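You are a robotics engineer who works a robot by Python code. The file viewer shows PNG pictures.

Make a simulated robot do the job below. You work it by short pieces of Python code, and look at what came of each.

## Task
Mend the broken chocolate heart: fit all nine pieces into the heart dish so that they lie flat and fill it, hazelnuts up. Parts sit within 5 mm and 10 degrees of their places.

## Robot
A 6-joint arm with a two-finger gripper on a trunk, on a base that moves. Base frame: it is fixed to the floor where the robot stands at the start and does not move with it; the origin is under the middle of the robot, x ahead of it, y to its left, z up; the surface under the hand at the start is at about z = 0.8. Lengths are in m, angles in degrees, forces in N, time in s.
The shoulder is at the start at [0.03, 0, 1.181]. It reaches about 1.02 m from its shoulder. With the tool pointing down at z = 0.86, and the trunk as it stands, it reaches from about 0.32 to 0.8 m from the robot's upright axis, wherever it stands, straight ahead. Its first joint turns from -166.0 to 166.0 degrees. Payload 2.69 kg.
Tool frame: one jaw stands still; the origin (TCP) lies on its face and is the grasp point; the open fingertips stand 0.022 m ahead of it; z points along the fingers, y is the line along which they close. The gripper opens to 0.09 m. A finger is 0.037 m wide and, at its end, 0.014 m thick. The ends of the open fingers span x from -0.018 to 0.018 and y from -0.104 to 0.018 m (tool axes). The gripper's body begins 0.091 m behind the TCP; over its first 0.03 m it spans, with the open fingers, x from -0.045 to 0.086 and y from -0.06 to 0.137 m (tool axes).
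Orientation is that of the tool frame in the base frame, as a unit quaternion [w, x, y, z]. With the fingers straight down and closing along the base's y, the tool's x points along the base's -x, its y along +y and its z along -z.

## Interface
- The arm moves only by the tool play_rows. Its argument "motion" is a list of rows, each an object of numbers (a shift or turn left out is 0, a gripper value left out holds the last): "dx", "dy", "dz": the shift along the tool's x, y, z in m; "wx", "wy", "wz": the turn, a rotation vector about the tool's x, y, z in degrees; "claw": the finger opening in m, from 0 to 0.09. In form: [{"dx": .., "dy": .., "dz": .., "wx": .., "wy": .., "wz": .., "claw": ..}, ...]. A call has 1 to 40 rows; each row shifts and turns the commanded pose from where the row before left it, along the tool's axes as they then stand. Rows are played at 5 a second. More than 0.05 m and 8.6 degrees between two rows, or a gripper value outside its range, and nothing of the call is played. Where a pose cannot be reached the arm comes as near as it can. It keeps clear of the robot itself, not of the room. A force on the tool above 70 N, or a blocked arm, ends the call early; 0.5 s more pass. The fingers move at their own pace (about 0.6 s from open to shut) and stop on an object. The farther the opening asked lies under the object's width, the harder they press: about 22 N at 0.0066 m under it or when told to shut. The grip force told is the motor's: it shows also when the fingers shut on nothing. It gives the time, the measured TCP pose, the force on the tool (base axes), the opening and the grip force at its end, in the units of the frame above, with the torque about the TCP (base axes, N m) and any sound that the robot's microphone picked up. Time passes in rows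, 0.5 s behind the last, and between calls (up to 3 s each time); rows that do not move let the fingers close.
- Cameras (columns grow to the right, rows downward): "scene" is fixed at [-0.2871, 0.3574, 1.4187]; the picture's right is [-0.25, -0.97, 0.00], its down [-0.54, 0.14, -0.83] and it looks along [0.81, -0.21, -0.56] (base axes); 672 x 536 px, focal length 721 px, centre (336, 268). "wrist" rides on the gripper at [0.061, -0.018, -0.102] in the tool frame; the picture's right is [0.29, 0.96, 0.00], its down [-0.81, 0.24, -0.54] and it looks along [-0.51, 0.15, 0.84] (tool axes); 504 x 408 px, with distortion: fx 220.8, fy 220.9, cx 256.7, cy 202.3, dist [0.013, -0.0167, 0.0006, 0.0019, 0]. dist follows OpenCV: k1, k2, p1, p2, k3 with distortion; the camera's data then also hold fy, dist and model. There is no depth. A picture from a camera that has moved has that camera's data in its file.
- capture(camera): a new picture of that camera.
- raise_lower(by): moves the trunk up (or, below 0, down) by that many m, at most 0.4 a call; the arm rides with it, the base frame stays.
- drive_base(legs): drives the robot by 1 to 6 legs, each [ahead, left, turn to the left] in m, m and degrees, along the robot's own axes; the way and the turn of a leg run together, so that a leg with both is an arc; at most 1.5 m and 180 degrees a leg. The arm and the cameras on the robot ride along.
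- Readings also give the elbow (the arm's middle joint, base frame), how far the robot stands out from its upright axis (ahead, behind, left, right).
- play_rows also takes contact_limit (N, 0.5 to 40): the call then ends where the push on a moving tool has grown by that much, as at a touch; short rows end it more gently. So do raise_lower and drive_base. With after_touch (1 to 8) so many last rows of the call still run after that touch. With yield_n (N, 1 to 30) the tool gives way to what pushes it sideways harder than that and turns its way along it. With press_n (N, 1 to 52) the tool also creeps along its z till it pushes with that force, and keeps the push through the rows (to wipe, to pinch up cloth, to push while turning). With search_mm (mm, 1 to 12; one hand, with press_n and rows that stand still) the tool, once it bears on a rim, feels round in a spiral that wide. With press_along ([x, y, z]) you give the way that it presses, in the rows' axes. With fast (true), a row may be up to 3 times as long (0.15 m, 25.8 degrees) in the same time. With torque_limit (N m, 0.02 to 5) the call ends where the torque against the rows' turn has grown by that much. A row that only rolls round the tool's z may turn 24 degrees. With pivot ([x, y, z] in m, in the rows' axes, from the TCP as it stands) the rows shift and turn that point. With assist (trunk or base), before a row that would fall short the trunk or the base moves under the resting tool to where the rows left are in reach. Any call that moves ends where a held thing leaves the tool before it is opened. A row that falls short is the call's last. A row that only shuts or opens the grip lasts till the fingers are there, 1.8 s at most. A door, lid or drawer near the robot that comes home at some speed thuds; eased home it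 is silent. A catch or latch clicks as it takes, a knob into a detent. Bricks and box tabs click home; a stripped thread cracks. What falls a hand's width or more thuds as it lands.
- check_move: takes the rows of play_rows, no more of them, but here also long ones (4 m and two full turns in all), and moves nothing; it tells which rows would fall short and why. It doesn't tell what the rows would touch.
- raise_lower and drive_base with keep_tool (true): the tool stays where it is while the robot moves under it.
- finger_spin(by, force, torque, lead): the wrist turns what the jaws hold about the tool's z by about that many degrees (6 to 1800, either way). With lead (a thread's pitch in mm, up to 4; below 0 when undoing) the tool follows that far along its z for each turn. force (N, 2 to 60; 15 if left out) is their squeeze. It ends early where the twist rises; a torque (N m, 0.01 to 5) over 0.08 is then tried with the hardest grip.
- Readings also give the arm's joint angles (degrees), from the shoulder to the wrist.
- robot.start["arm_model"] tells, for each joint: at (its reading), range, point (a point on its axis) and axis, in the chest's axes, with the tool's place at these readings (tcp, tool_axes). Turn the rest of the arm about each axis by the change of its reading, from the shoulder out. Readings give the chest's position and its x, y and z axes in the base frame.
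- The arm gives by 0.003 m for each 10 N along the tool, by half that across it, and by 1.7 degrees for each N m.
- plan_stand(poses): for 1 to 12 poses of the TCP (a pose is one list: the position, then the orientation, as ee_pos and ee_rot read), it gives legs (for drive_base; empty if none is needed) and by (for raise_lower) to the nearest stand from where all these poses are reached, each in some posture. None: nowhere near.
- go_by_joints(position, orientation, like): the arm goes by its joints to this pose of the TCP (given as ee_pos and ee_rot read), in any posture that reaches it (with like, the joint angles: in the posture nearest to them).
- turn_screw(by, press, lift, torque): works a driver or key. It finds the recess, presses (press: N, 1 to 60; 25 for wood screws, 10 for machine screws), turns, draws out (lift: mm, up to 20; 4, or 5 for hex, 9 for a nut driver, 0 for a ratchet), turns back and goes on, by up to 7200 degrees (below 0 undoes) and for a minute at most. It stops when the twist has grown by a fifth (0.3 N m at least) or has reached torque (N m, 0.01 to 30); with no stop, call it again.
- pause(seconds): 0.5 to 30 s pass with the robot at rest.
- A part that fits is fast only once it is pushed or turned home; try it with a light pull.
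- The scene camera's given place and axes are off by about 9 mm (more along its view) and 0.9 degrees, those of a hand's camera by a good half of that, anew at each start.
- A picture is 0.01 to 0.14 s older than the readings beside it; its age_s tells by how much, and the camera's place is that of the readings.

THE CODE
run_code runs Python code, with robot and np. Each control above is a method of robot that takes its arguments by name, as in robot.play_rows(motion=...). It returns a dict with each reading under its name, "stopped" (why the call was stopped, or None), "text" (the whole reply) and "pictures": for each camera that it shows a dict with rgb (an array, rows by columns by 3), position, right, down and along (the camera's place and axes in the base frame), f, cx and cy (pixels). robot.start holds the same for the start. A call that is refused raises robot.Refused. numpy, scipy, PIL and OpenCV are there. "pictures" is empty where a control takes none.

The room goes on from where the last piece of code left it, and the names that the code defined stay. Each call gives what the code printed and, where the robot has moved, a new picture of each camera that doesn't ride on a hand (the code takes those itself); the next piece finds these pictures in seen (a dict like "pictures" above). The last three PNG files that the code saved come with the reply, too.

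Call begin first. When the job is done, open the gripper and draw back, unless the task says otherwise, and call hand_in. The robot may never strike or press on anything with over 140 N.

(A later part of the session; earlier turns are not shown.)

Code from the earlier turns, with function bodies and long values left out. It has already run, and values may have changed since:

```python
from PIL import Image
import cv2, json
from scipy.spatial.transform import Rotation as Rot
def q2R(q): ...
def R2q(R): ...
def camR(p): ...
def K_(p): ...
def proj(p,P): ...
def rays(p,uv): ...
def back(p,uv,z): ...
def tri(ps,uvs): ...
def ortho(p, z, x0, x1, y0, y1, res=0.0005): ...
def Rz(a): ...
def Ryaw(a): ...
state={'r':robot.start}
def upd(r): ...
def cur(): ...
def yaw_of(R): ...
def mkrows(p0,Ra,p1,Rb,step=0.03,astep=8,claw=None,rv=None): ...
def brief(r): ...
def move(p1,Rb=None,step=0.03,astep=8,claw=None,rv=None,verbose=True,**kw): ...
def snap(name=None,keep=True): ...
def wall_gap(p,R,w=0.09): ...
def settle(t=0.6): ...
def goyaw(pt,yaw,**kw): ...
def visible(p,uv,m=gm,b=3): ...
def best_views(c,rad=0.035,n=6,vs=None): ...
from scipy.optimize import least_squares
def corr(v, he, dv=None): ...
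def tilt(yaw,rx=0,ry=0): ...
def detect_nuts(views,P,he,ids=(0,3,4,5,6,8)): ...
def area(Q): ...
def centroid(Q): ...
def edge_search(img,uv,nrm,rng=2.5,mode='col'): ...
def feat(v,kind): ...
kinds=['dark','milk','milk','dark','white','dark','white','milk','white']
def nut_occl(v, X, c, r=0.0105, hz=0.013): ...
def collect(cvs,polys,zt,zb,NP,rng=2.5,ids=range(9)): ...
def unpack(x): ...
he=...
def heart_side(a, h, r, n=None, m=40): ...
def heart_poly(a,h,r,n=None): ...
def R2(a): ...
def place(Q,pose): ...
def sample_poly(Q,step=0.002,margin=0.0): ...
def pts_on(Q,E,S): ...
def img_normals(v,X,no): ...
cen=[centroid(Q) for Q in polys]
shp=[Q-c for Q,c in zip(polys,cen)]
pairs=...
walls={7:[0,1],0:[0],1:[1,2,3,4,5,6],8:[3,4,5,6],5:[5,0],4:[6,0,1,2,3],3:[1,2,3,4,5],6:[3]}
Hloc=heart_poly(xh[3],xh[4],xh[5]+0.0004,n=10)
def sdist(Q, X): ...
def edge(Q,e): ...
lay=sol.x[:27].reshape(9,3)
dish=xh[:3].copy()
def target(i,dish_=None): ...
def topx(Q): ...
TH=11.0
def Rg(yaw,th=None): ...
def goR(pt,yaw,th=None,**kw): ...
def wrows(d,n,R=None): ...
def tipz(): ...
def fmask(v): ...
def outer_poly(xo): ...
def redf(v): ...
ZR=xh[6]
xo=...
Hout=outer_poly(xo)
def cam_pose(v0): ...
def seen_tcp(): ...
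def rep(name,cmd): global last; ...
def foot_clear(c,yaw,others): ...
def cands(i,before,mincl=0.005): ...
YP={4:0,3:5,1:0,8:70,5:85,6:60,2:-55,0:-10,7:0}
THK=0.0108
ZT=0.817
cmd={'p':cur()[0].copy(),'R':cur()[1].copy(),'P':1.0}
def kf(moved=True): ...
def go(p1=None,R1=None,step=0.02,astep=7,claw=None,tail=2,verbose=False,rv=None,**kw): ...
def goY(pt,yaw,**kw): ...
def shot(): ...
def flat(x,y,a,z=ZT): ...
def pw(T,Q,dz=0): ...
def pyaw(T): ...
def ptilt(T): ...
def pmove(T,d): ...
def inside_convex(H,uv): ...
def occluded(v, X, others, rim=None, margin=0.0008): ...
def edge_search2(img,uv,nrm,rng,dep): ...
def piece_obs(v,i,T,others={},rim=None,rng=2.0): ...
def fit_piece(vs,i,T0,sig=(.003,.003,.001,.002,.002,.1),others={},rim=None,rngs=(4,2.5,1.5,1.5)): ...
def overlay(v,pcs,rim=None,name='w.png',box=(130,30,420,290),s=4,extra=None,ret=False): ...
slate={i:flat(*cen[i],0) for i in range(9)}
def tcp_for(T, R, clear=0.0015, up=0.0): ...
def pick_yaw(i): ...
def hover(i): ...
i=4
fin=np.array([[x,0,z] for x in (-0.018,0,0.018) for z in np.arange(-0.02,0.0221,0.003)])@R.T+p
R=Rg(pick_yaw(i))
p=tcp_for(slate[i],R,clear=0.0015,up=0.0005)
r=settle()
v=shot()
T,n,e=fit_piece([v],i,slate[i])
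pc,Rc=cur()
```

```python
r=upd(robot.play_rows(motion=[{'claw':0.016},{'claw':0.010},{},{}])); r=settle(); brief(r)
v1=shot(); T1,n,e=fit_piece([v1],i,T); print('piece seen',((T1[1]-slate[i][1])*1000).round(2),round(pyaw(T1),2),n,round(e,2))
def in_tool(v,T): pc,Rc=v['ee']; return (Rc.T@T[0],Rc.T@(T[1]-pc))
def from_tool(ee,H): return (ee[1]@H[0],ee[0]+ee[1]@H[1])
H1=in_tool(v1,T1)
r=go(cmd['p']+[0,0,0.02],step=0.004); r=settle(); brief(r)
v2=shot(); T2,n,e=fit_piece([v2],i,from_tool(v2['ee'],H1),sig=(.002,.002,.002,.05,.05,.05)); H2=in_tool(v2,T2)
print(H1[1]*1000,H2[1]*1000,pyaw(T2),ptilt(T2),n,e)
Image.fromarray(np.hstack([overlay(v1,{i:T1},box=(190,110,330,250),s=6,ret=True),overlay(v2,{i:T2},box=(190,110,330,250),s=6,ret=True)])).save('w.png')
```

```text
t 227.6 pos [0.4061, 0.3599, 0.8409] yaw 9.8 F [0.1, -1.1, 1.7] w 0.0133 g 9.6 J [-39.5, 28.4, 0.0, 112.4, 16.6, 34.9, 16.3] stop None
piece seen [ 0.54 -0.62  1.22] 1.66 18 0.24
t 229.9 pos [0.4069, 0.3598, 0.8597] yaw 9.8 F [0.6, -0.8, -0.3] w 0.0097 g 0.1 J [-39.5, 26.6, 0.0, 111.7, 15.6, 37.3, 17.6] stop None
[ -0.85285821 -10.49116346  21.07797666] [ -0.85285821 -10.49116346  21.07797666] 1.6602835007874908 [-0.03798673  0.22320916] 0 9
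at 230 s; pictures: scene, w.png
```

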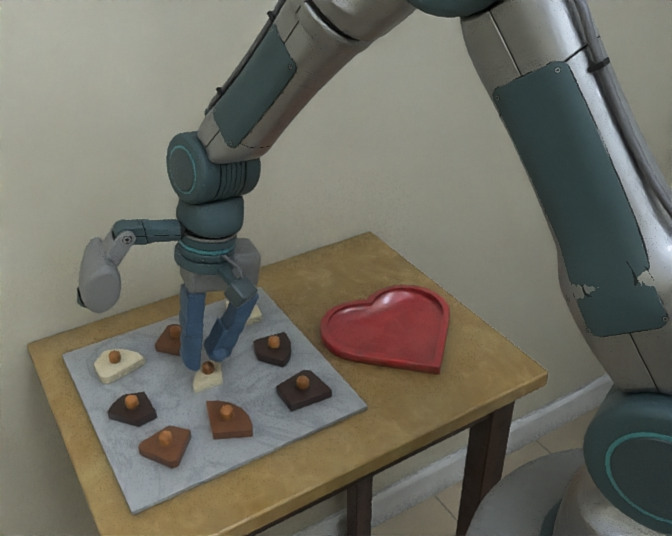

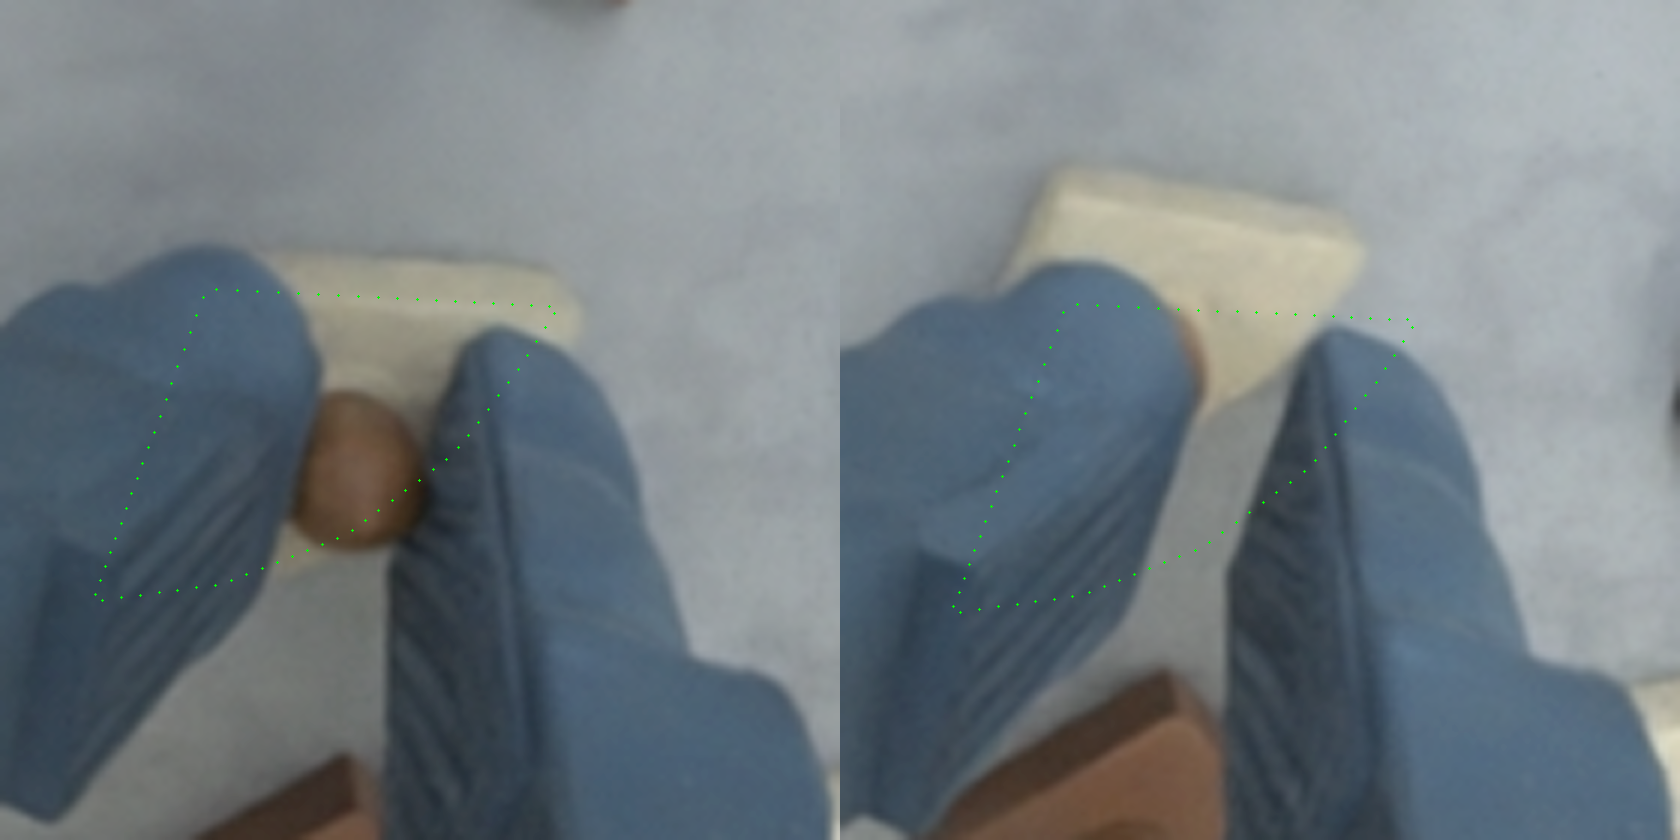

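```python
def look_slate(i,yaw=None,search=True):
    T0=slate[i]; yaw=state['yaw'] if yaw is None else yaw
    off=Ryaw(yaw)@np.array([-0.028,0.006,0])
    go([*cmd['p'][:2],max(cmd['p'][2],0.875)],claw=0.035,tail=0)
    goY([T0[1][0]+off[0],T0[1][1]+off[1],0.875],yaw); settle(0.5)
    v=shot(); best=None
    for a in ([-12,-6,0,6,12] if search else [0]):
        T,n,e=fit_piece([v],i,pmove(T0,np.r_[0,0,0,0,0,np.radians(a)]),sig=(.005,.005,.0007,.001,.001,.2),rngs=(7,5,3,2,1.5))
        sc=n/(e+0.2)
        if best is None or sc>best[0]: best=(sc,T,n,e)
    _,T,n,e=best
    print('piece',i,'moved',((T[1]-T0[1])*1000).round(2),'yaw',round(pyaw(T),2),n,round(e,2))
    slate[i]=flat(T[1][0],T[1][1],np.radians(pyaw(T)))
    return v,T
v,T=look_slate(4)
overlay(v,{4:T},box=(170,50,370,250),s=5)
```

```text
piece 4 moved [-0.55 -2.34 -0.08] yaw -4.23 78 0.23
at 232 s; pictures: scene, w.png
```

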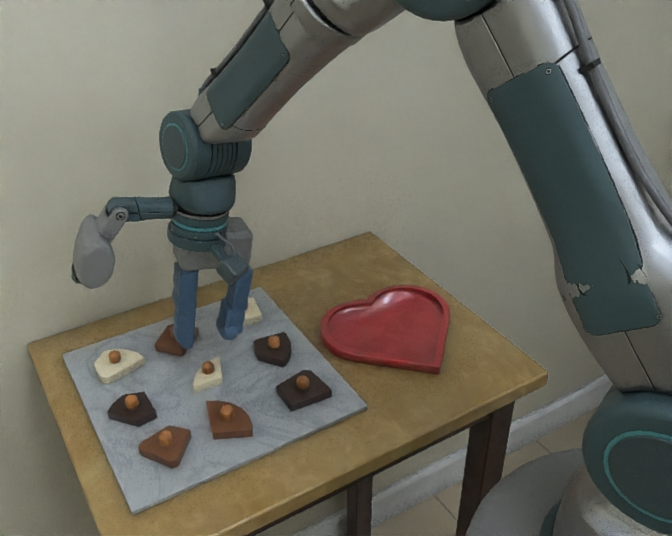

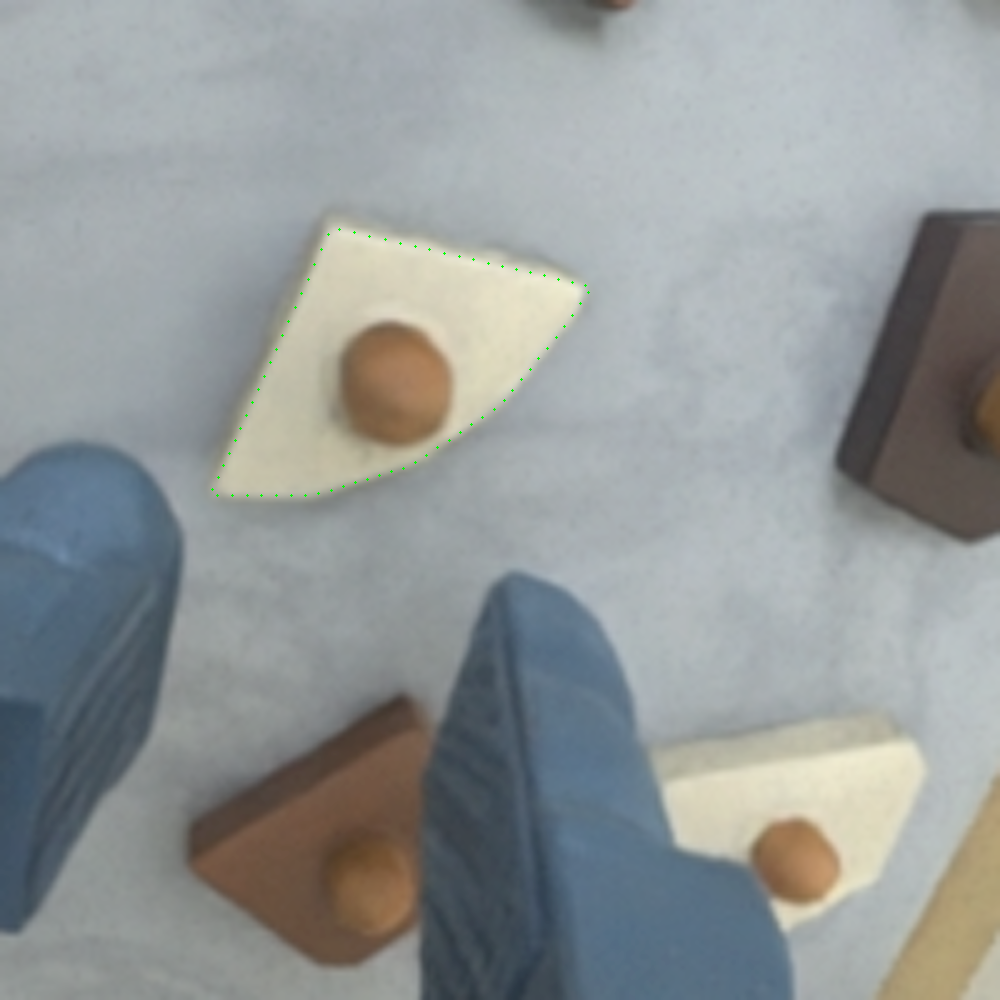

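```python
def scene_crop(P3,half=30,s=8):
    acc=[robot.capture(camera='scene')['pictures']['scene'] for _ in range(2)]
    im=np.mean([a['rgb'] for a in acc],0); u=np.round(proj(acc[0],P3)[0]).astype(int)
    c=im[u[1]-half:u[1]+half,u[0]-half:u[0]+half]
    return np.clip(cv2.resize(c,None,fx=s,fy=s,interpolation=cv2.INTER_CUBIC)*1.5,0,255).astype(np.uint8)
def wcrop(v,box=(200,120,320,240),s=4): return overlay(v,{},box=box,s=s,ret=True)
TH=16.0
def down_touch(maxd,lim=3,step=0.001):
    r=go(cmd['p']-[0,0,maxd],step=step,contact_limit=lim); st=r['stopped']; r=settle(0.5); return r,st
def try_grasp(i,wclose=0.011,lifts=(0.004,0.004)):
    v,T=hover(i)
    R=Rg(pick_yaw(i)); p=tcp_for(slate[i],R,clear=0.001,up=0.0)
    go(p+[0,0,0.007],R,step=0.004,contact_limit=4)
    r,st=down_touch(0.008); print('touch',bool(st),tipz().round(4),r['ft_force'])
    upd(robot.play_rows(motion=[{'claw':0.0165},{},{}]))
    r,st=down_touch(0.003); print('touch',bool(st),tipz().round(4),r['ft_force'],r['width'],r['grasp_force'])
    W=[];S=[]
    upd(robot.play_rows(motion=[{'claw':wclose},{},{}])); r=settle(0.5); print('closed',tipz().round(4),r['ft_force'],r['width'],r['grasp_force'])
    W.append(wcrop(shot())); S.append(scene_crop(slate[i][1]+[0,-0.006,0.01]))
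    for dz in lifts:
        r=go(cmd['p']+[0,0,dz],step=0.002); print('lift',tipz().round(4),r['ft_force'],r['width'],r['grasp_force'])
        W.append(wcrop(shot())); S.append(scene_crop(slate[i][1]+[0,-0.006,0.01]))
    Image.fromarray(np.vstack([np.hstack(W),np.hstack(S)])).save('w.png')
try_grasp(4)
```

```text
pick yaw 5.6 wall gap 0.146
piece seen [-0.36  0.82  0.27] -3.47 43 0.23
touch True [0.4069 0.3632 0.82  ] [0.4, -1.5, 1.9]
touch True [0.406  0.3646 0.8181] [0.3, 0.8, 1.2] 0.0168 0.1
closed [0.4064 0.3643 0.8183] [0.1, -0.4, 1.5] 0.0134 8.4
lift [0.4052 0.3636 0.8235] [0.5, -0.7, -0.8] 0.0134 8.8
lift [0.4068 0.3633 0.8262] [-0.4, 0.4, 0.4] 0.0134 8.4
at 245 s; pictures: scene, w.png
```

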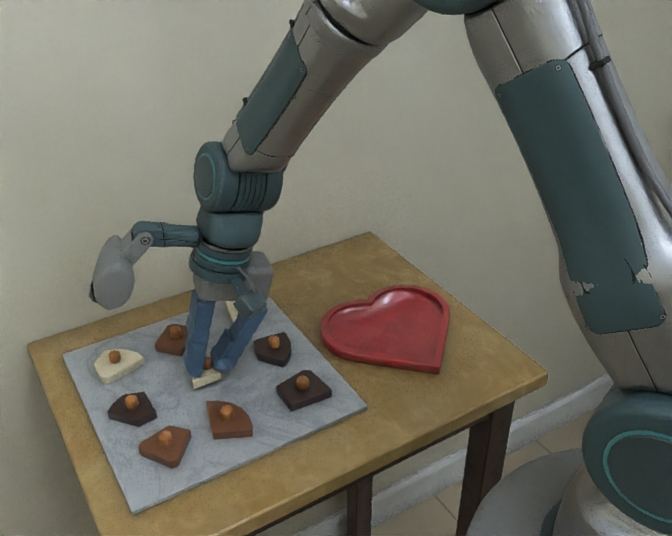

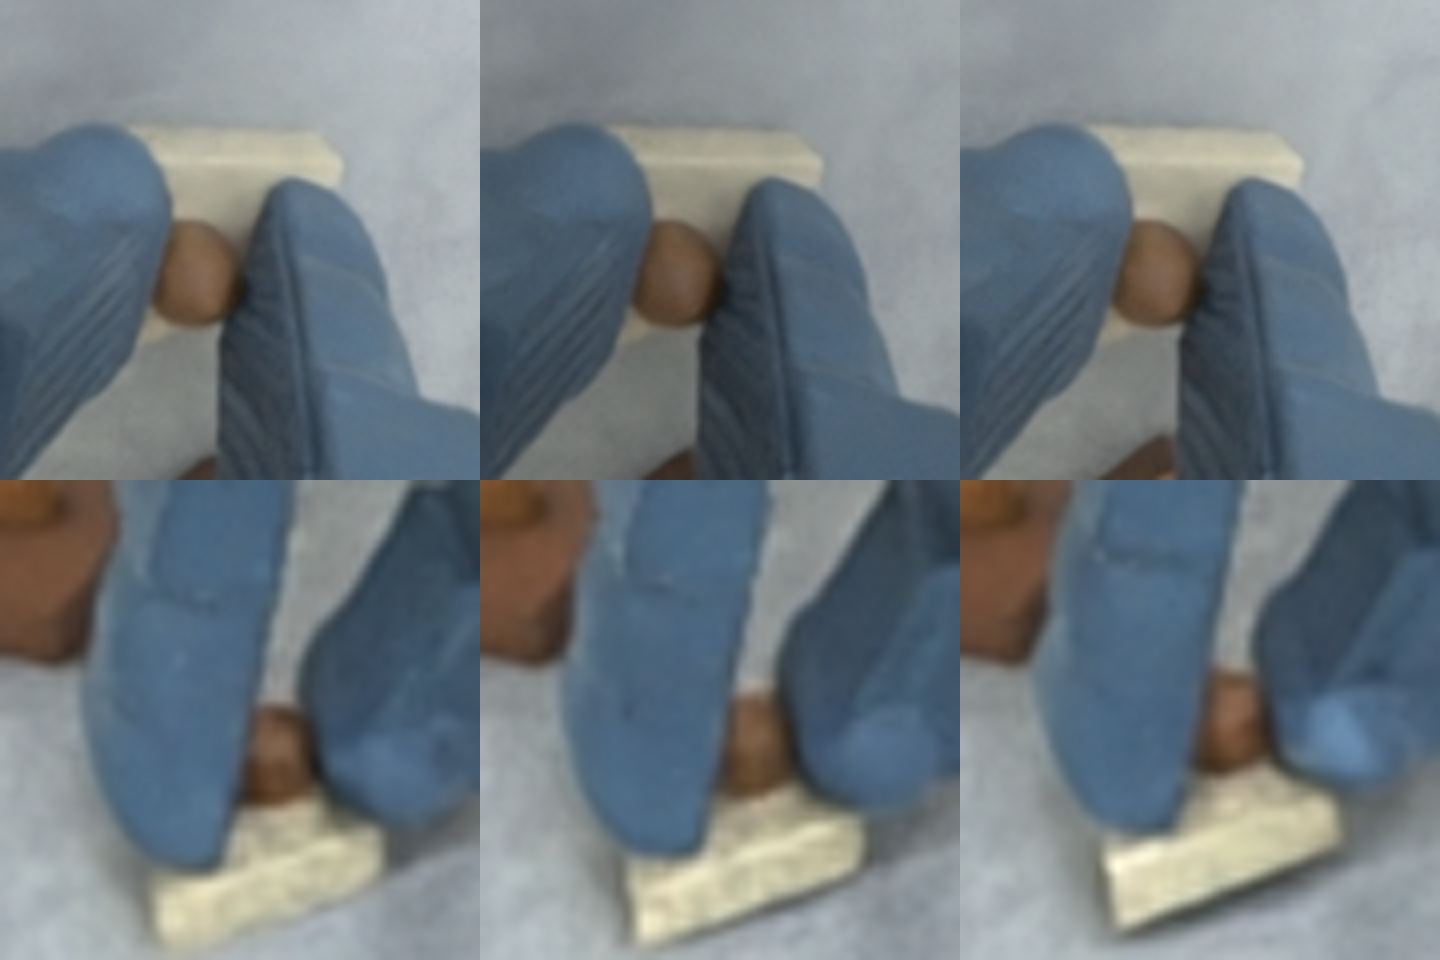

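```python
va=shot()
r=settle(12); print(r['width'],r['grasp_force'])
vb=shot()
for j in range(4):
    go(cmd['p']+[0,0,0.002*(1 if j%2==0 else -1)]); 
r=settle(5); print(r['width'],r['grasp_force'])
vc=shot()
T0=flat(slate[4][1][0],slate[4][1][1],np.radians(pyaw(slate[4])),ZT+0.008)
W=[]
for v in (va,vb,vc):
    T,n,e=fit_piece([v],4,T0,sig=(.003,.003,.001,.01,.01,.1),rngs=(6,4,2.5,1.5)); H=in_tool(v,T); print((H[1]*1000).round(2),round(pyaw(T),2),ptilt(T).round(2),n,round(e,2))
    W.append(overlay(v,{4:T},box=(215,135,315,225),s=6,ret=True))
Image.fromarray(np.hstack(W)).save('w.png')
```

```text
0.0134 8.7
0.0134 8.1
[  0.73 -10.54  20.24] -3.76 [0. 0.] 24 0.29
[  0.78 -10.46  20.16] -3.63 [-0. -0.] 24 0.43
[  0.24 -11.72  21.6 ] -4.01 [-0. -0.] 23 0.26
at 265 s; pictures: scene, w.png
```

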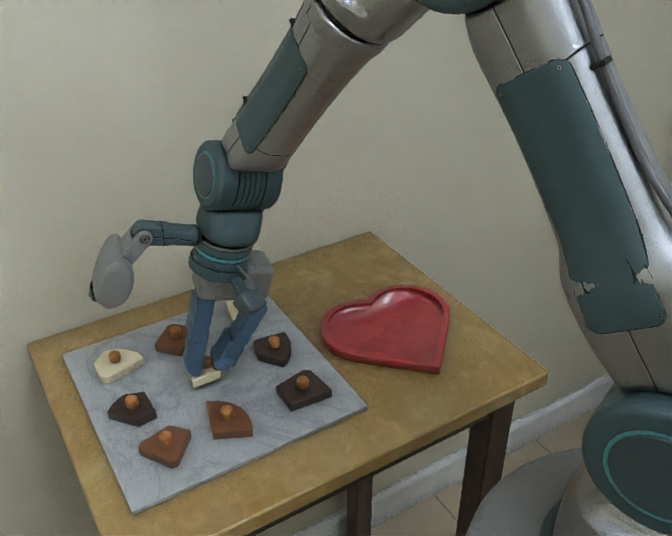

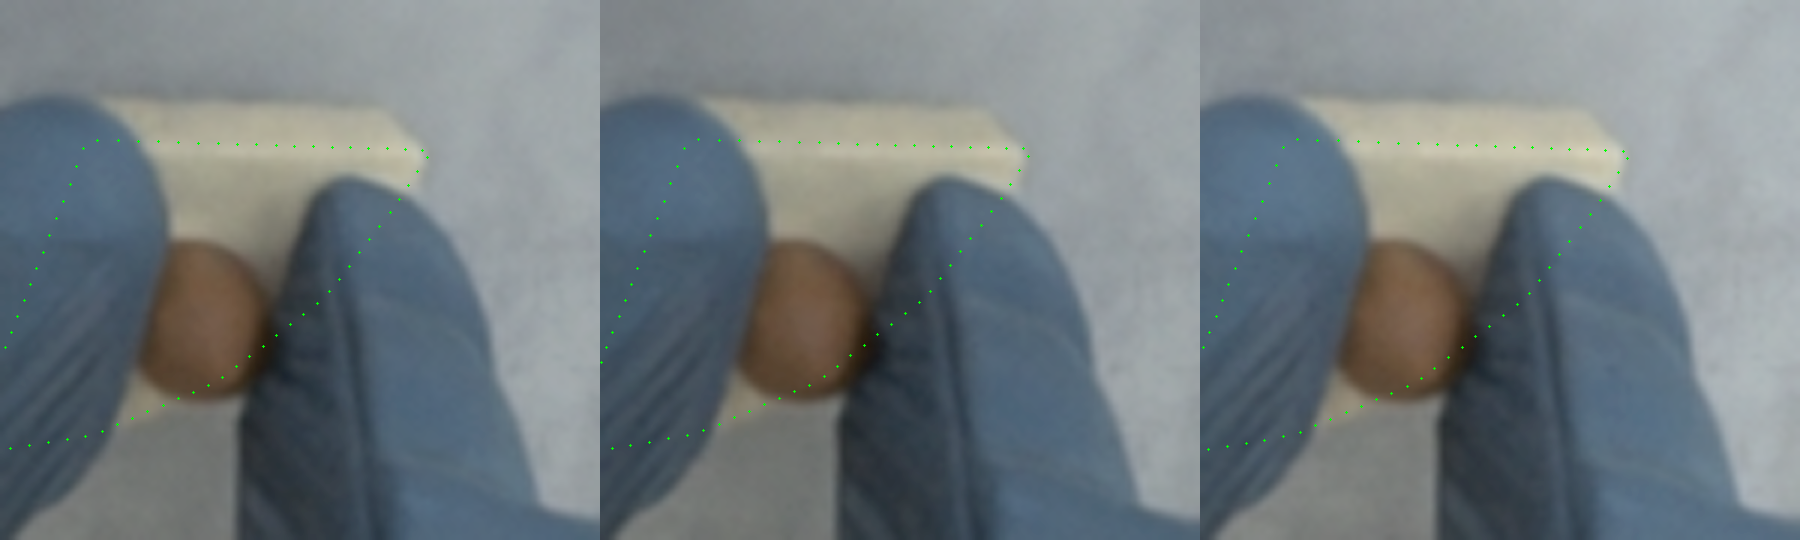

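```python
placed={}   # piece -> (x,y,a) in the dish frame
def d2w(l,d=None):
    d=dish if d is None else d
    return flat(*place(np.array(l[:2])[None],d)[0],l[2]+d[2])
def w2d(T,d=None):
    d=dish if d is None else d
    return np.r_[R2(-d[2])@(T[1][:2]-d[:2]),(np.radians(pyaw(T))-d[2]+np.pi)%(2*np.pi)-np.pi]
def lerr(i,l):
    e=np.array(l)-lay[i]; e[2]=(e[2]+np.pi)%(2*np.pi)-np.pi
    return np.r_[e[:2]*1000,np.degrees(e[2])]
Z6=np.zeros(6)
def vcorr(v,d):
    return corr(v,Z6,d)
def reg_dish(v1,occ={},rngs=(5,3,2,1.5),usep=None):
    # corrects the camera pose against the dish; occ: pieces (world poses) that hide things
    d=np.zeros(6); img=v1['rgb'].astype(np.float32)
    Qi=place(Hloc,dish); Xi,ni=pts_on(Qi,*sample_poly(Qi,0.002,0.001)); Qo=place(Hout,dish); Xo,no=pts_on(Qo,*sample_poly(Qo,0.002,0.001))
    free=np.ones(len(Xi),bool)
    for j,T in occ.items(): free&=sdist(pw(T,shp[j])[:,:2],Xi)<-0.005
    for rng in rngs:
        v=vcorr(v1,d); XX=[];M=[];N=[];Wt=[]
        X=np.c_[Xi,np.full(len(Xi),ZR)]; uv,nn=img_normals(v,X,ni)
        ok=free&visible(v,uv,b=6)&visible(v,uv+3*nn)&visible(v,uv-3*nn)&~occluded(v,X,occ,None,0.003)
        if ok.any():
            t,g,o=edge_search(img.mean(2),uv[ok],nn[ok],rng,'pos'); o&=g>5; idx=np.nonzero(ok)[0][o]
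            XX+=[X[idx]];M+=[uv[idx]+t[o,None]*nn[idx]];N+=[nn[idx]];Wt+=[np.full(len(idx),1/0.35)]
        side=((v['position'][:2]-Xo)*no).sum(1)>0; X=np.c_[Xo,np.where(side,xo[4],ZR)]; uv,nn=img_normals(v,X,no)
        ok=visible(v,uv,b=6)&visible(v,uv+3*nn)&visible(v,uv-3*nn)&~occluded(v,X,occ,None,0.003)
        t,g,o=edge_search(img[...,1]-img[...,0]*0.7,uv[ok],nn[ok],rng,'pos'); o&=g>5; idx=np.nonzero(ok)[0][o]
        XX+=[X[idx]];M+=[uv[idx]+t[o,None]*nn[idx]];N+=[nn[idx]];Wt+=[np.where(side[idx],1/1.0,1/0.5)]
        if usep and rng<=2:
            for j in usep:
                Xl,m,nn=piece_obs(v,j,occ[j],{k:T for k,T in occ.items() if k!=j},dish,rng)
                XX+=[Xl@occ[j][0].T+occ[j][1]];M+=[m];N+=[nn];Wt+=[np.full(len(m),1/0.6)]
        XX=np.vstack(XX);M=np.vstack(M);N=np.vstack(N);Wt=np.concatenate(Wt)
        def f(d):
            r=((proj(vcorr(v1,d),XX)-M)*N).sum(1)*Wt*0.6
            return np.r_[np.sign(r)*np.sqrt(np.log1p(r*r)),d/[.003,.003,.0006,.0012,.0012,.02]]
        d=least_squares(f,d,x_scale=0.001,max_nfev=15).x
    v=vcorr(v1,d); Rd=Rot.from_rotvec(d[3:]).as_matrix()
    v['read']=v1['ee']; v['ee']=(v['position']+Rd@(v1['ee'][0]-v1['position']),Rd@v1['ee'][1])
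    r=((proj(v,XX)-M)*N).sum(1)
    v['reg']=(len(r),1.48*np.median(np.abs(r)))
    return v
def wplaced(): return {j:d2w(l) for j,l in placed.items()}
# in-hand pose: top plane 1.2 mm under the nominal fixed tip
def fit_inhand(vs,i,T0):
    Hs=[]
    for v in vs:
        z=(v['ee'][0]+v['ee'][1]@[0,0,0.022])[2]-0.0012
        T,n,e=fit_piece([v],i,(T0[0],np.r_[T0[1][:2],z]),sig=(.003,.003,.00005,.001,.001,.1),rngs=(6,4,2.5,1.5)); Hs.append(in_tool(v,T))
        print('in hand',(Hs[-1][1]*1000).round(2),round(pyaw(T),2),n,round(e,2))
    return (Rot.from_matrix([h[0] for h in Hs]).mean().as_matrix(),np.mean([h[1] for h in Hs],0))
H=fit_inhand([va,vb,vc],4,T0); held={'i':4,'H':H,'ref':vc}
def tool_for(T,H):
    R=T[0]@H[0].T; return T[1]-R@H[1],R
def goal(l,up):
    T=d2w(l); return tool_for((T[0],T[1]+[0,0,up]),held['H'])
def carry(l,up=0.018):
    p,R=goal(l,0.04); yw=yaw_of(R); y0=state['yaw']; yw=yw+360*round((YP[held['i']]-yw)/360)
    go([*cmd['p'][:2],p[2]],step=0.006,tail=0)
    rv=Rot.from_matrix(R@(Rz(yw-y0)@cmd['R']).T).as_rotvec()
    if abs(yw-y0)>120:
        go((cmd['p']+p)/2,Rz((yw-y0)/2)@cmd['R'],step=0.012,astep=5,tail=0)
    r=go(p,R,step=0.012,astep=5); state['yaw']=yw
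    p,R=goal(l,up); r=go(p,R,step=0.004,contact_limit=3); r=settle(0.5); brief(r)
def observe(usep=None):
    v1=shot(); occ=wplaced()
    if held: occ[held['i']]=from_tool(v1['ee'],held['H'])
    v=reg_dish(v1,occ,usep=usep)
    T=from_tool(v['ee'],held['H']) if held else None
    return v,T
i=4; entry=lay[4]+[-0.0025,-0.003,0]
carry(entry)
v,T=observe(); print(v['reg'],'seen-read',((v['ee'][0]-v['read'][0])*1000).round(2),'err to nominal',lerr(i,w2d(T)).round(2),'up',T[1][2]-ZT,ptilt(T))
T2,n,e=fit_piece([v],i,T,sig=(.002,.002,.0002,.01,.01,.05),rim=dish); print('refit',((T2[1]-T[1])*1000).round(2),pyaw(T2)-pyaw(T),ptilt(T2),n,e)
overlay(v,{i:T},dish,box=(60,20,400,300),s=4)
```

```text
in hand [  0.73 -10.52  20.25] -3.74 24 0.26
in hand [  0.73 -10.35  20.3 ] -3.49 24 0.44
in hand [  0.81 -12.21  19.77] -4.09 23 0.31
t 272.6 pos [0.473, 0.1655, 0.8594] yaw -0.1 F [0.1, -0.5, -0.6] w 0.0134 g 8.2 J [-12.9, 22.7, 0.0, 119.9, 26.6, 36.6, -8.4] stop None
(121, np.float64(0.3757346572508522)) seen-read [-1.24 -0.52  0.22] err to nominal [-3.26 -3.33  0.59] up 0.02026017520484602 [0.07486026 0.03314979]
refit [0.04 1.2  0.01] 1.1384201565488894 [0.07900872 0.03896125] 24 0.23042042797878776
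at 273 s; pictures: scene, w.png
```

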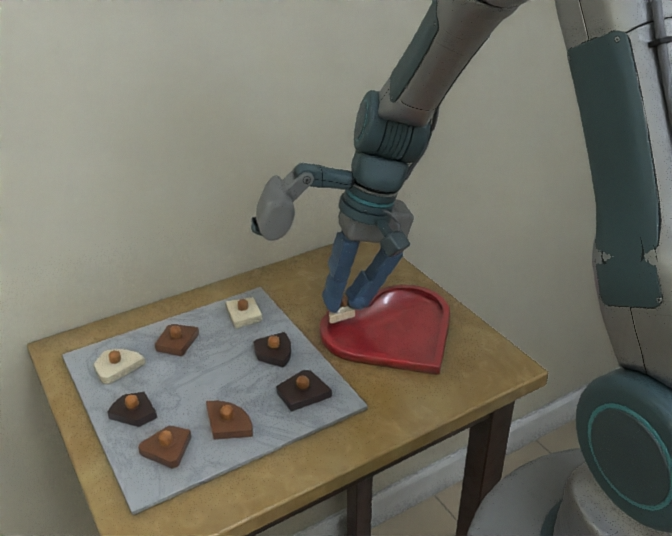

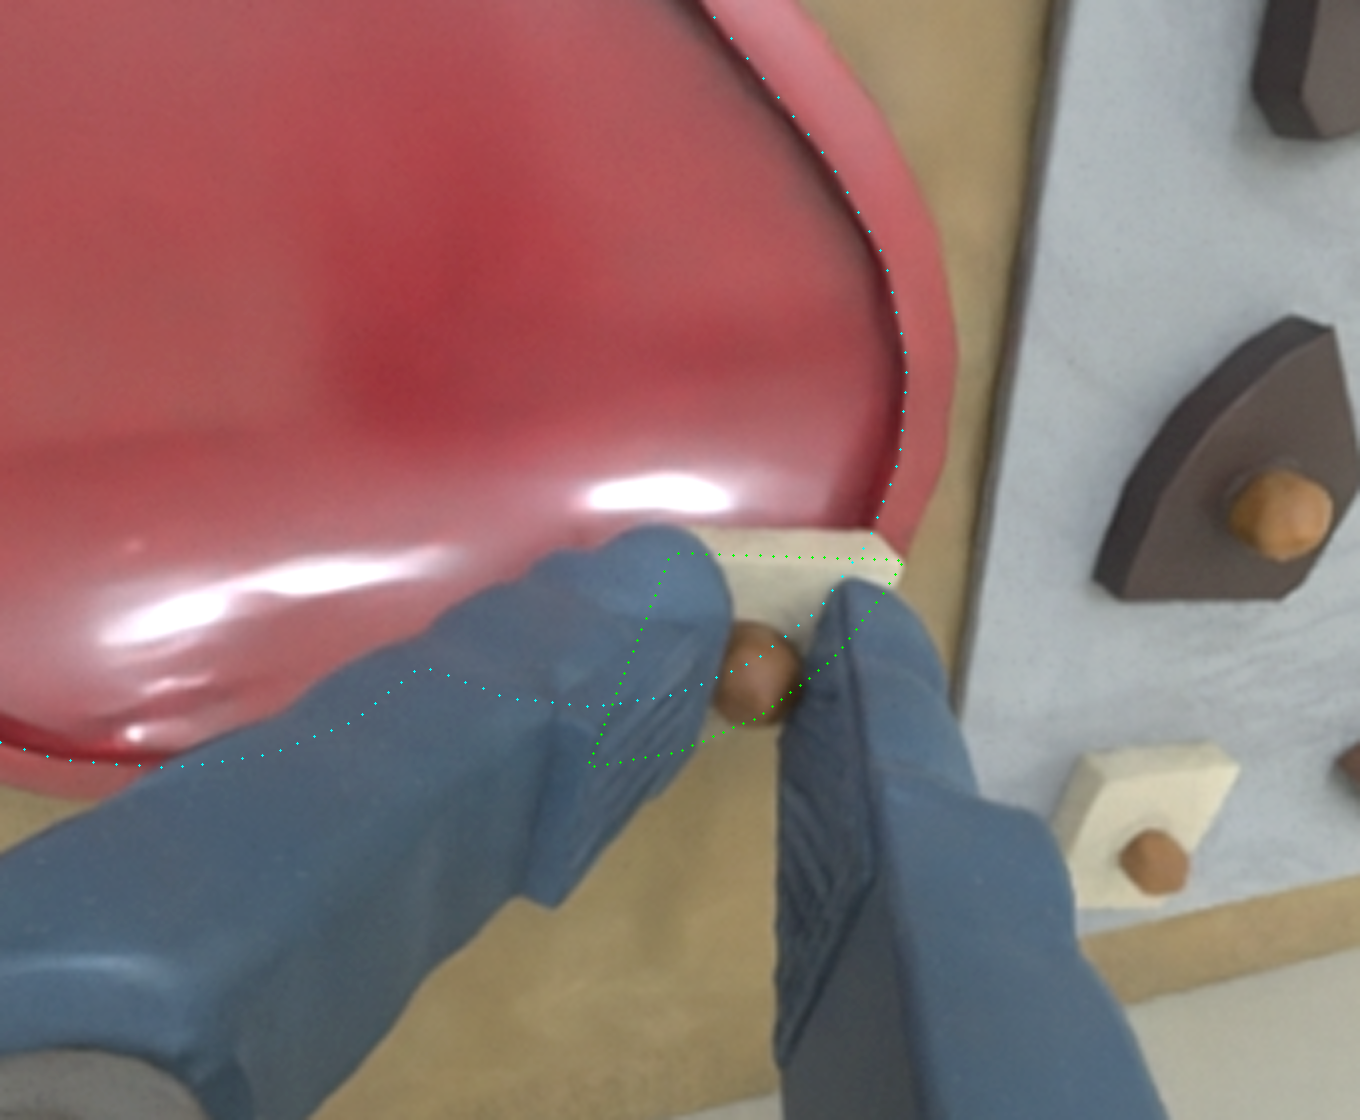

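```python
def gaps(i,l,pl=None):
    pl=placed if pl is None else pl
    W=place(shp[i],l); g={}
    X=np.vstack([W,pts_on(W,*sample_poly(W,0.004))[0]])
    g['wall']=min(sdist(Hloc,X).min(),-sdist(W,Hloc).max())
    for j,lj in pl.items():
        if j==i: continue
        Wj=place(shp[j],lj); d=min(-sdist(Wj,X).max(),-sdist(W,Wj).max())
        if d<0.012: g[j]=d
    return g
def gs(g): return {k:round(float(x)*1000,1) for k,x in g.items()}
def edge_gaps(i,l,pl=None):
    pl=placed if pl is None else pl
    W=place(shp[i],l); out=[];wt=[]
    for a,e,b,f in pairs+[(j,f,k,e) for k,e,j,f in pairs]:
        if a==i and b in pl:
            p,q=edge(W,e); c,d=edge(place(shp[b],pl[b]),f); L=np.linalg.norm(q-p); t=(q-p)/L; n=np.array([t[1],-t[0]])
            out+=[(c-p)@n,(d-p)@n]; wt+=[min(1,L/0.03)]*2
    if i in walls:
        vs=sorted(set(walls[i])|{(e+1)%len(W) for e in walls[i]}); out+=list(sdist(Hloc,W[vs])); wt+=[min(1,(3/len(vs))**0.5)]*len(vs)
    return np.array(out),np.array(wt)
def snug(i,g0=0.0004):
    def f(d):
        g,w=edge_gaps(i,lay[i]+d)
        return np.r_[0.5*w*(g-g0),4*np.minimum(g-g0*0.6,0),0.25*d[:2],0.02*d[2]]*1000
    return lay[i]+least_squares(f,np.zeros(3),x_scale=[.001,.001,.03]).x
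def entry_pose(i,l,want=0.003):
    def f(d):
        g,w=edge_gaps(i,l+d)
        return np.r_[np.minimum(g-want,0)**2*1000,0.08*d[:2],0.03*d[2]]*1000
    return l+least_squares(f,np.zeros(3),x_scale=[.001,.001,.03]).x
held['H']=(H[0],np.array([H[1][0],-0.0102,0.0203]))
bias=np.zeros(3); blog=[]
def obs_rep(tag='',usep=None):
    v,T=observe(usep); l=w2d(T); i=held['i']
    b=v['ee'][0]-v['read'][0]; a=yaw_of(v['ee'][1])-yaw_of(v['read'][1]); blog.append(np.r_[b,a])
    print(tag,'reg',v['reg'][0],round(v['reg'][1],2),'seen-read',(b*1000).round(1),round(a,2),'read-cmd',((v['read'][0]-cmd['p'])*1000).round(1),'| off nominal',lerr(i,l).round(1),'up %.1f'%((T[1][2]-ZT)*1000),gs(gaps(i,l)),'F',state['r']['ft_force'],state['r']['width'])
    return v,T
def aim(l,up):
    p,R=goal(l,up); b=np.mean(blog[-5:],0) if blog else np.zeros(4)
    return p-b[:3],Rz(-np.clip(b[3],-3,3))@R
fin=snug(4); ent=entry_pose(4,fin); print(lerr(4,fin).round(1),gs(gaps(4,fin)),lerr(4,ent).round(1),gs(gaps(4,ent)))
v,T=obs_rep('hover')
go(*aim(ent,0.013),step=0.003); v,T=obs_rep('hover')
r=go(*aim(ent,0.003),step=0.001,contact_limit=3); print(r['stopped']); settle(0.5); v,T=obs_rep('in')
r=go(*aim(fin,0.0025),step=0.0007,contact_limit=3); print(r['stopped']); settle(0.5); v,T=obs_rep('slid')
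overlay(v,{i:T},dish,box=(160,80,360,260),s=6)
```

```text
[0.7 0.  0. ] {'wall': 0.2} [-2.2 -1.8  0.1] {'wall': 2.8}
hover reg 123 0.37 seen-read [-1.3 -0.5  0.1] 0.22 read-cmd [ 0.5 -0.   1.5] | off nominal [-3.  -2.5  0.6] up 20.2 {'wall': 3.2} F [0.1, -0.5, -0.6] 0.0134
hover reg 108 0.34 seen-read [-0.6 -0.2  0. ] 0.02 read-cmd [ 0.3 -0.9  1. ] | off nominal [-1.4 -3.  -0. ] up 14.2 {'wall': 1.7} F [-0.1, 0.8, -0.7] 0.0134
None
in reg 109 0.38 seen-read [-1.4 -0.5 -0.8] -0.14 read-cmd [ 0.6  0.5 -1.3] | off nominal [-2.  -1.3 -0.2] up 0.5 {'wall': 2.2} F [0.0, 0.2, -0.5] 0.0134
None
slid reg 106 0.36 seen-read [-1.2 -0.1  0.1] 0.02 read-cmd [0.1 0.1 0.7] | off nominal [ 0.7  0.4 -0.1] up 3.7 {'wall': -0.2} F [-1.7, -0.7, 0.8] 0.0134
at 279 s; pictures: scene, w.png
```

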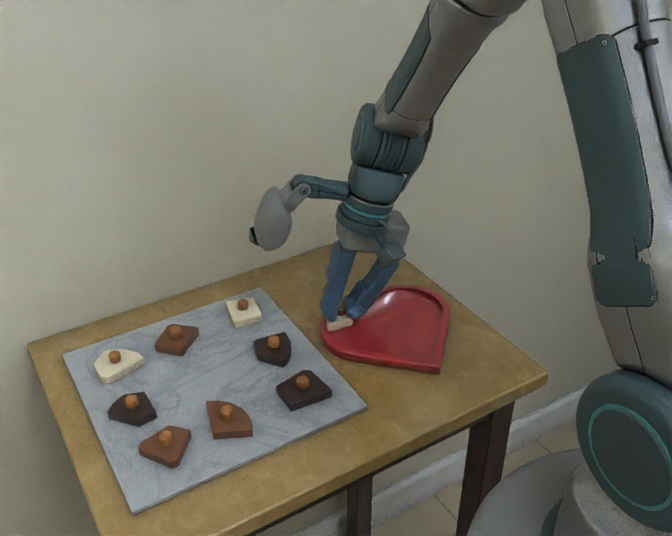

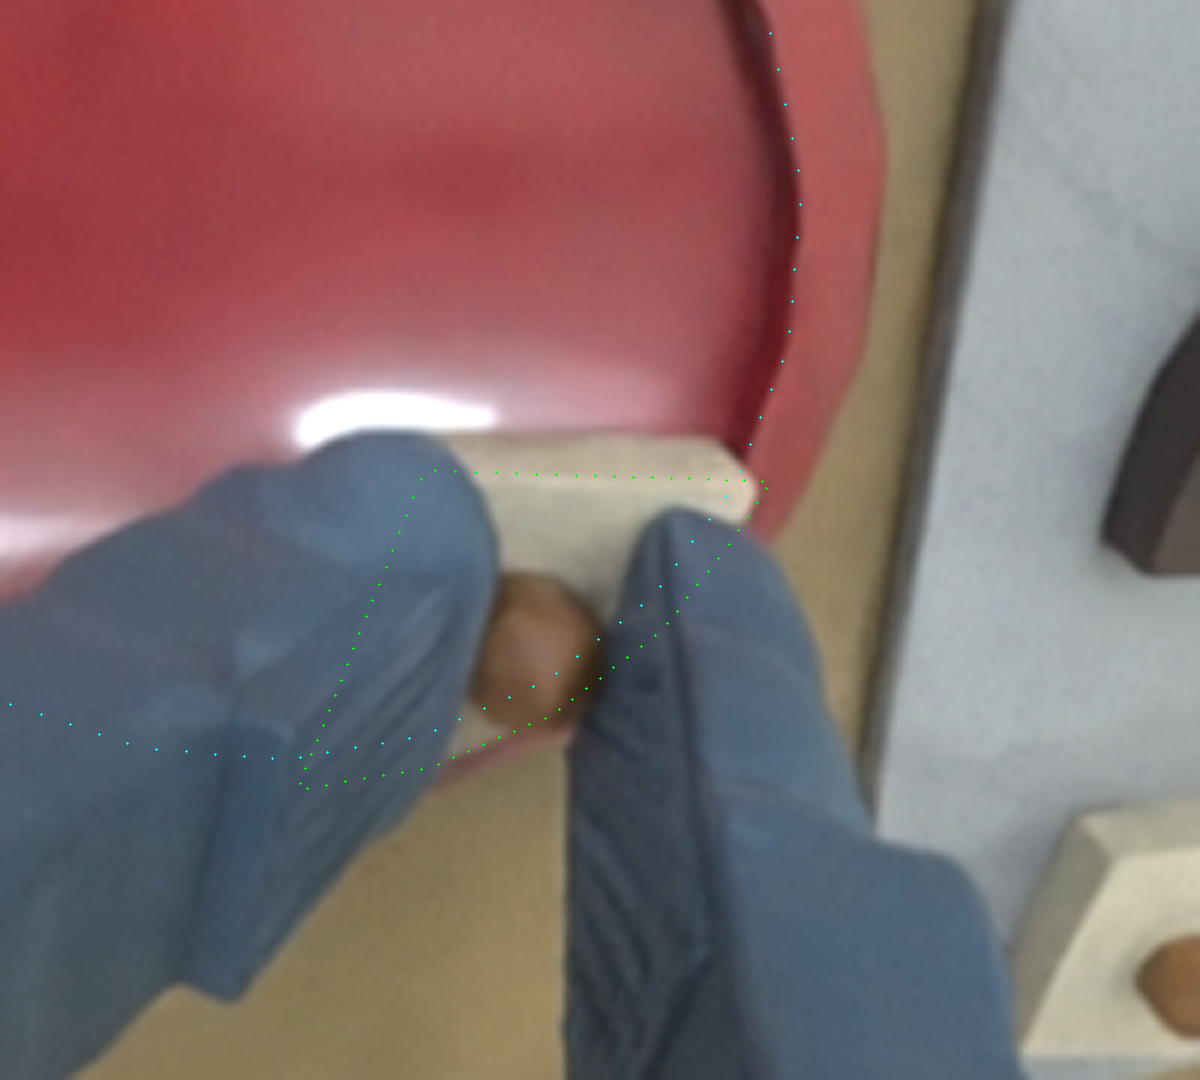

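```python
def release(w=0.017):
    rows=wrows([0,0,0.0012],1,cmd['R']); rows[0]['claw']=w
    r=upd(robot.play_rows(motion=rows+[{},{}])); cmd['p']=cmd['p']+[0,0,0.0012]; print('open',r['width'],r['grasp_force'],r['ft_force'],r['stopped'])
    go(cmd['p']+[0,0,0.022],step=0.004,tail=0)
def survey(ids,spots,name='w.png',sig=(.002,.002,.0003,.001,.001,.06)):
    global dish
    vs=[]; raw=[]
    for pt,yw in spots:
        go([*cmd['p'][:2],max(cmd['p'][2],0.875)],tail=0,step=0.008)
        goY(pt,yw,claw=0.045); settle(0.5); raw.append(shot())
    for it in range(2):
        vs=[reg_dish(v1,wplaced()) for v1 in raw]
        if it==0:
            # has the dish itself moved?
            c=np.r_[place(np.array([[0.09,0]]),dish)[0],ZR]; sh=[]
            for v,v1 in zip(vs,raw):
                Rd=camR(v)@camR(v1).T; sh.append(np.r_[(Rd.T@(c-v['position'])+v1['position']-c)*1000,np.degrees(-Rot.from_matrix(Rd).as_rotvec()[2])])
            print('dish seen at',np.round(sh,1).tolist(),[ (v['reg'][0],round(float(v['reg'][1]),2)) for v in vs])
        for j in ids:
            T,n,e=fit_piece(vs,j,d2w(placed[j]),sig=sig,others={k:T for k,T in wplaced().items() if k!=j},rim=dish,rngs=(3.5,2.5,1.5) if it==0 else (1.5,))
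            placed[j]=w2d(T)
            if it==1: print(j,'off nominal',lerr(j,placed[j]).round(1),'dz %.1f'%((T[1][2]-ZT)*1000),n,round(e,2))
    for j in ids: print(j,gs(gaps(j,placed[j])))
    topview(vs,name)
    return vs
def topview(vs,name='w.png',res=0.00022,dots=True):
    c=place(np.array([[0.085,0]]),dish)[0]; h=0.1; ims=[]
    for v in vs[:2]:
        im=ortho(v,ZT,c[0]-0.09,c[0]+0.09,c[1]-h,c[1]+h,res); im=np.clip((im/255.)**0.75*275,0,255).astype(np.uint8)
        if dots:
            for j,T in wplaced().items():
                X=pw(T,pts_on(shp[j],*sample_poly(shp[j],0.0025))[0])
                for x in X: cv2.circle(im,(int(round((c[1]+h-x[1])/res)),int(round((c[0]+0.09-x[0])/res))),1,(0,255,0),-1)
        ims.append(im)
    Image.fromarray(np.hstack(ims)).save(name)
p,R=aim(fin,-0.002)
r=go([cmd['p'][0],cmd['p'][1],p[2]],step=0.0007,contact_limit=2.5); print(r['stopped']); settle(0.5); v,T=obs_rep('down')
placed[4]=w2d(T); release(); held={}
vs=survey([4],[([0.505,0.15,0.88],0),([0.47,0.18,0.88],70)])
```

```text
stopped in row 4: the force on the tool changed by as much as was asked; the commanded pose now lies on the row's line, as far along as the tool got
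down reg 107 0.4 seen-read [-1.1 -0.4 -0.3] -0.02 read-cmd [ 0.6  0.5 -0. ] | off nominal [ 1.3  0.3 -0.1] up 1.2 {'wall': -0.4} F [-0.1, -1.8, 0.2] 0.0136
open 0.0177 0.1 [-0.3, -1.3, 0.3] None
dish seen at [[0.8, 0.9, -1.2, -0.0], [1.0, 0.1, -0.7, -0.2]] [(196, 0.26), (212, 0.21)]
4 off nominal [0.  1.1 0.9] dz 1.4 141 0.32
4 {'wall': -0.3}
at 288 s; pictures: scene, w.png
```

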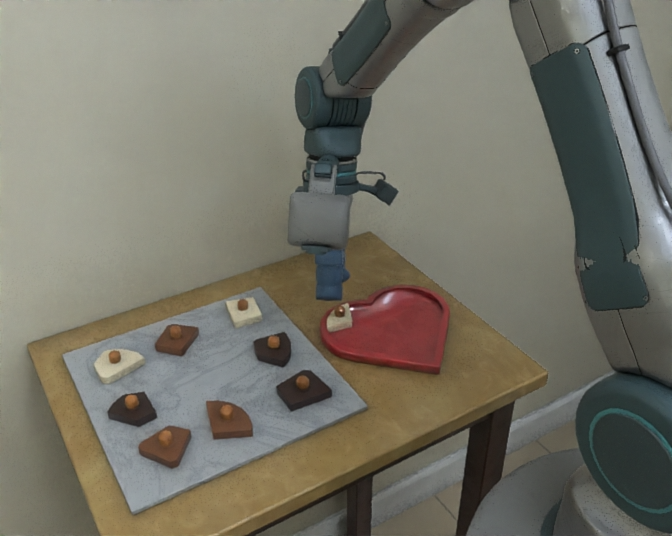

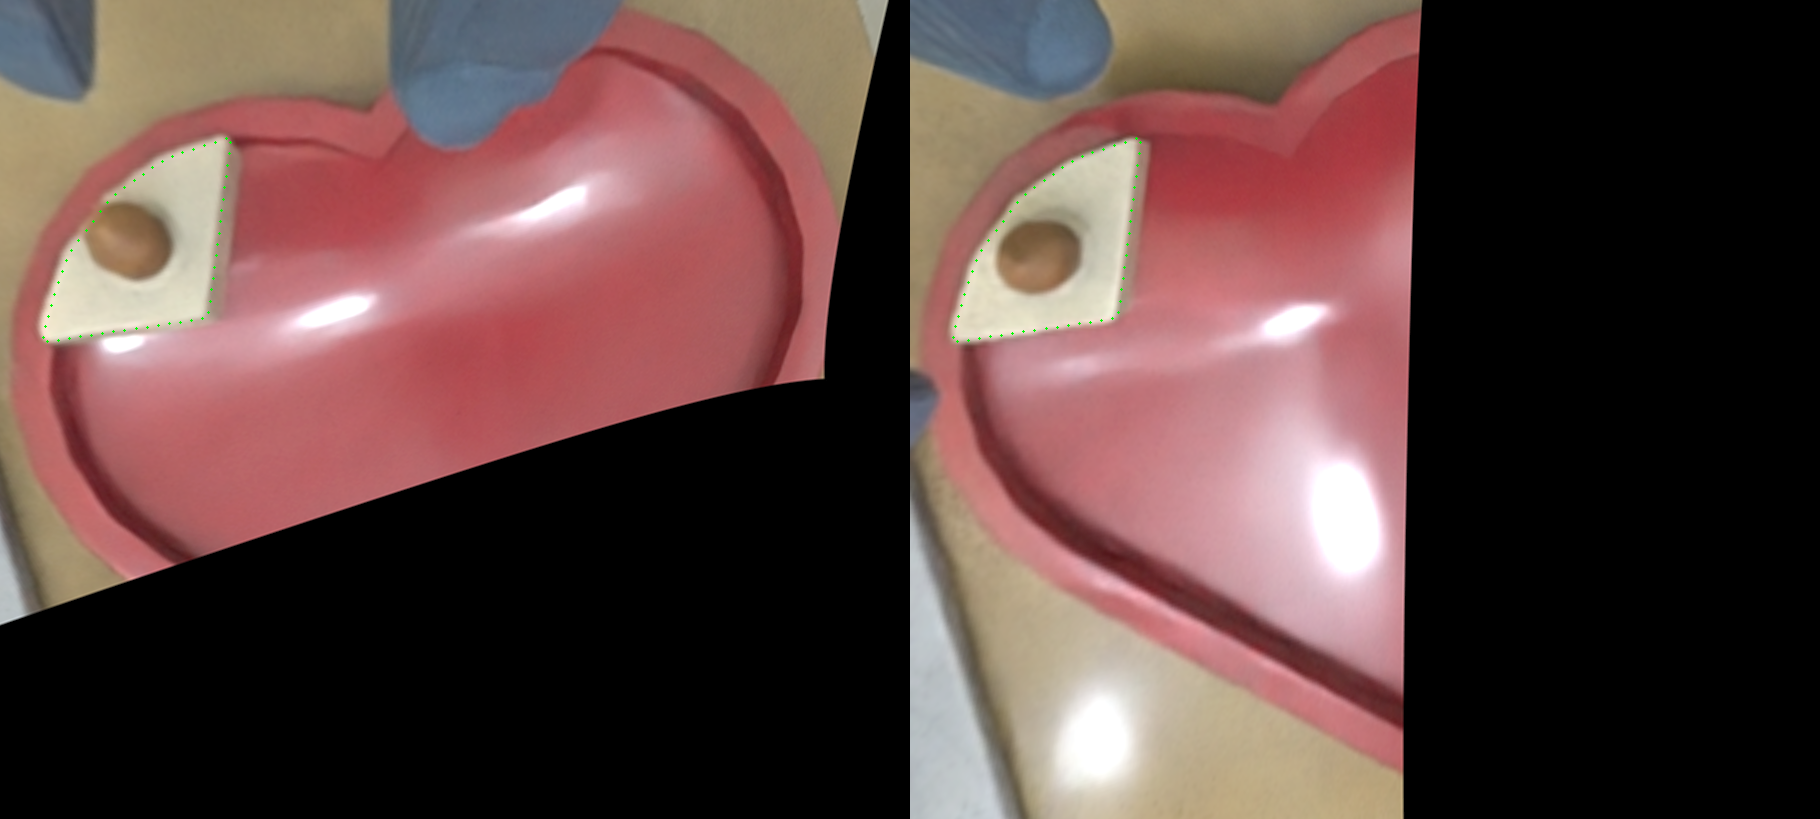

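```python
ZD=0.818
def d2w(l,d=None):
    d=dish if d is None else d
    return flat(*place(np.array(l[:2])[None],d)[0],l[2]+d[2],ZD)
def pick(i,wclose=0.011):
    global held
    v,T=hover(i)
    R=Rg(pick_yaw(i)); p=tcp_for(slate[i],R,clear=0.001,up=0.0)
    go(p+[0,0,0.008],R,step=0.004,contact_limit=4)
    r,st=down_touch(0.009); print('touch',bool(st),tipz().round(4),r['ft_force'])
    if tipz()[2]>0.8235:
        print('stopped high'); overlay(shot(),{i:slate[i]}); return False
    upd(robot.play_rows(motion=[{'claw':0.0165},{},{}]))
    r,st=down_touch(0.004); print('touch',bool(st),tipz().round(4),r['ft_force'],r['width'],r['grasp_force'])
    upd(robot.play_rows(motion=[{'claw':wclose},{},{}])); r=settle(0.5); print('closed',tipz().round(4),r['ft_force'],r['width'],r['grasp_force'])
    if r['ft_force'][2]<0.8:
        pass
    v0=shot(); z=tipz()[2]-0.0012
    T0,n,e=fit_piece([v0],i,(slate[i][0],np.r_[slate[i][1][:2],z]),sig=(.003,.003,.0005,.001,.001,.1),rngs=(6,4,2.5,1.5)); H0=in_tool(v0,T0)
    print('closed: in hand',(H0[1]*1000).round(2),round(pyaw(T0),2),n,round(e,2),'z',T0[1][2].round(4))
    slate[i]=flat(T0[1][0],T0[1][1],np.radians(pyaw(T0)))
    W=[overlay(v0,{i:T0},box=(190,105,330,245),s=4,ret=True)]
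    for dz in (0.005,0.008):
        r=go(cmd['p']+[0,0,dz],step=0.002); r=settle(1.0); v=shot()
        T,n,e=fit_piece([v],i,from_tool(v['ee'],H0),sig=(.001,.001,.0002,.02,.02,.03),rngs=(3,2,1.5)); H=in_tool(v,T)
        print('lift',r['width'],r['grasp_force'],'in hand',(H[1]*1000).round(2),round(pyaw(T),2),ptilt(T).round(1),n,round(e,2))
        W.append(overlay(v,{i:from_tool(v['ee'],H0)},box=(190,105,330,245),s=4,ret=True))
        if r['grasp_force']<3: break
    Image.fromarray(np.hstack(W)).save('w.png')
    held={'i':i,'H':H0,'H2':H,'ref':v,'ref0':v0}
    return r['grasp_force']>3
print(pick(3))
```

```text
pick yaw 139.9 wall gap 0.086
piece seen [-0.83 -0.62  0.49] 0.16 58 0.2
touch True [0.4285 0.2564 0.8207] [0.6, -0.2, 1.7]
touch True [0.4267 0.2565 0.8191] [0.5, 0.7, 1.3] 0.016 0.0
closed [0.4269 0.2565 0.8193] [-0.5, 0.6, 0.4] 0.0137 8.6
closed: in hand [ 2.01 -9.3  20.26] 1.81 36 0.19 z 0.8185
lift 0.0137 8.3 in hand [ 1.63 -9.78 20.23] 1.61 [-1.8  1.3] 36 0.29
lift 0.0137 8.4 in hand [ 0.13 -8.42 20.52] 0.52 [-1.1  0.6] 37 0.18
True
at 305 s; pictures: scene, w.png
```

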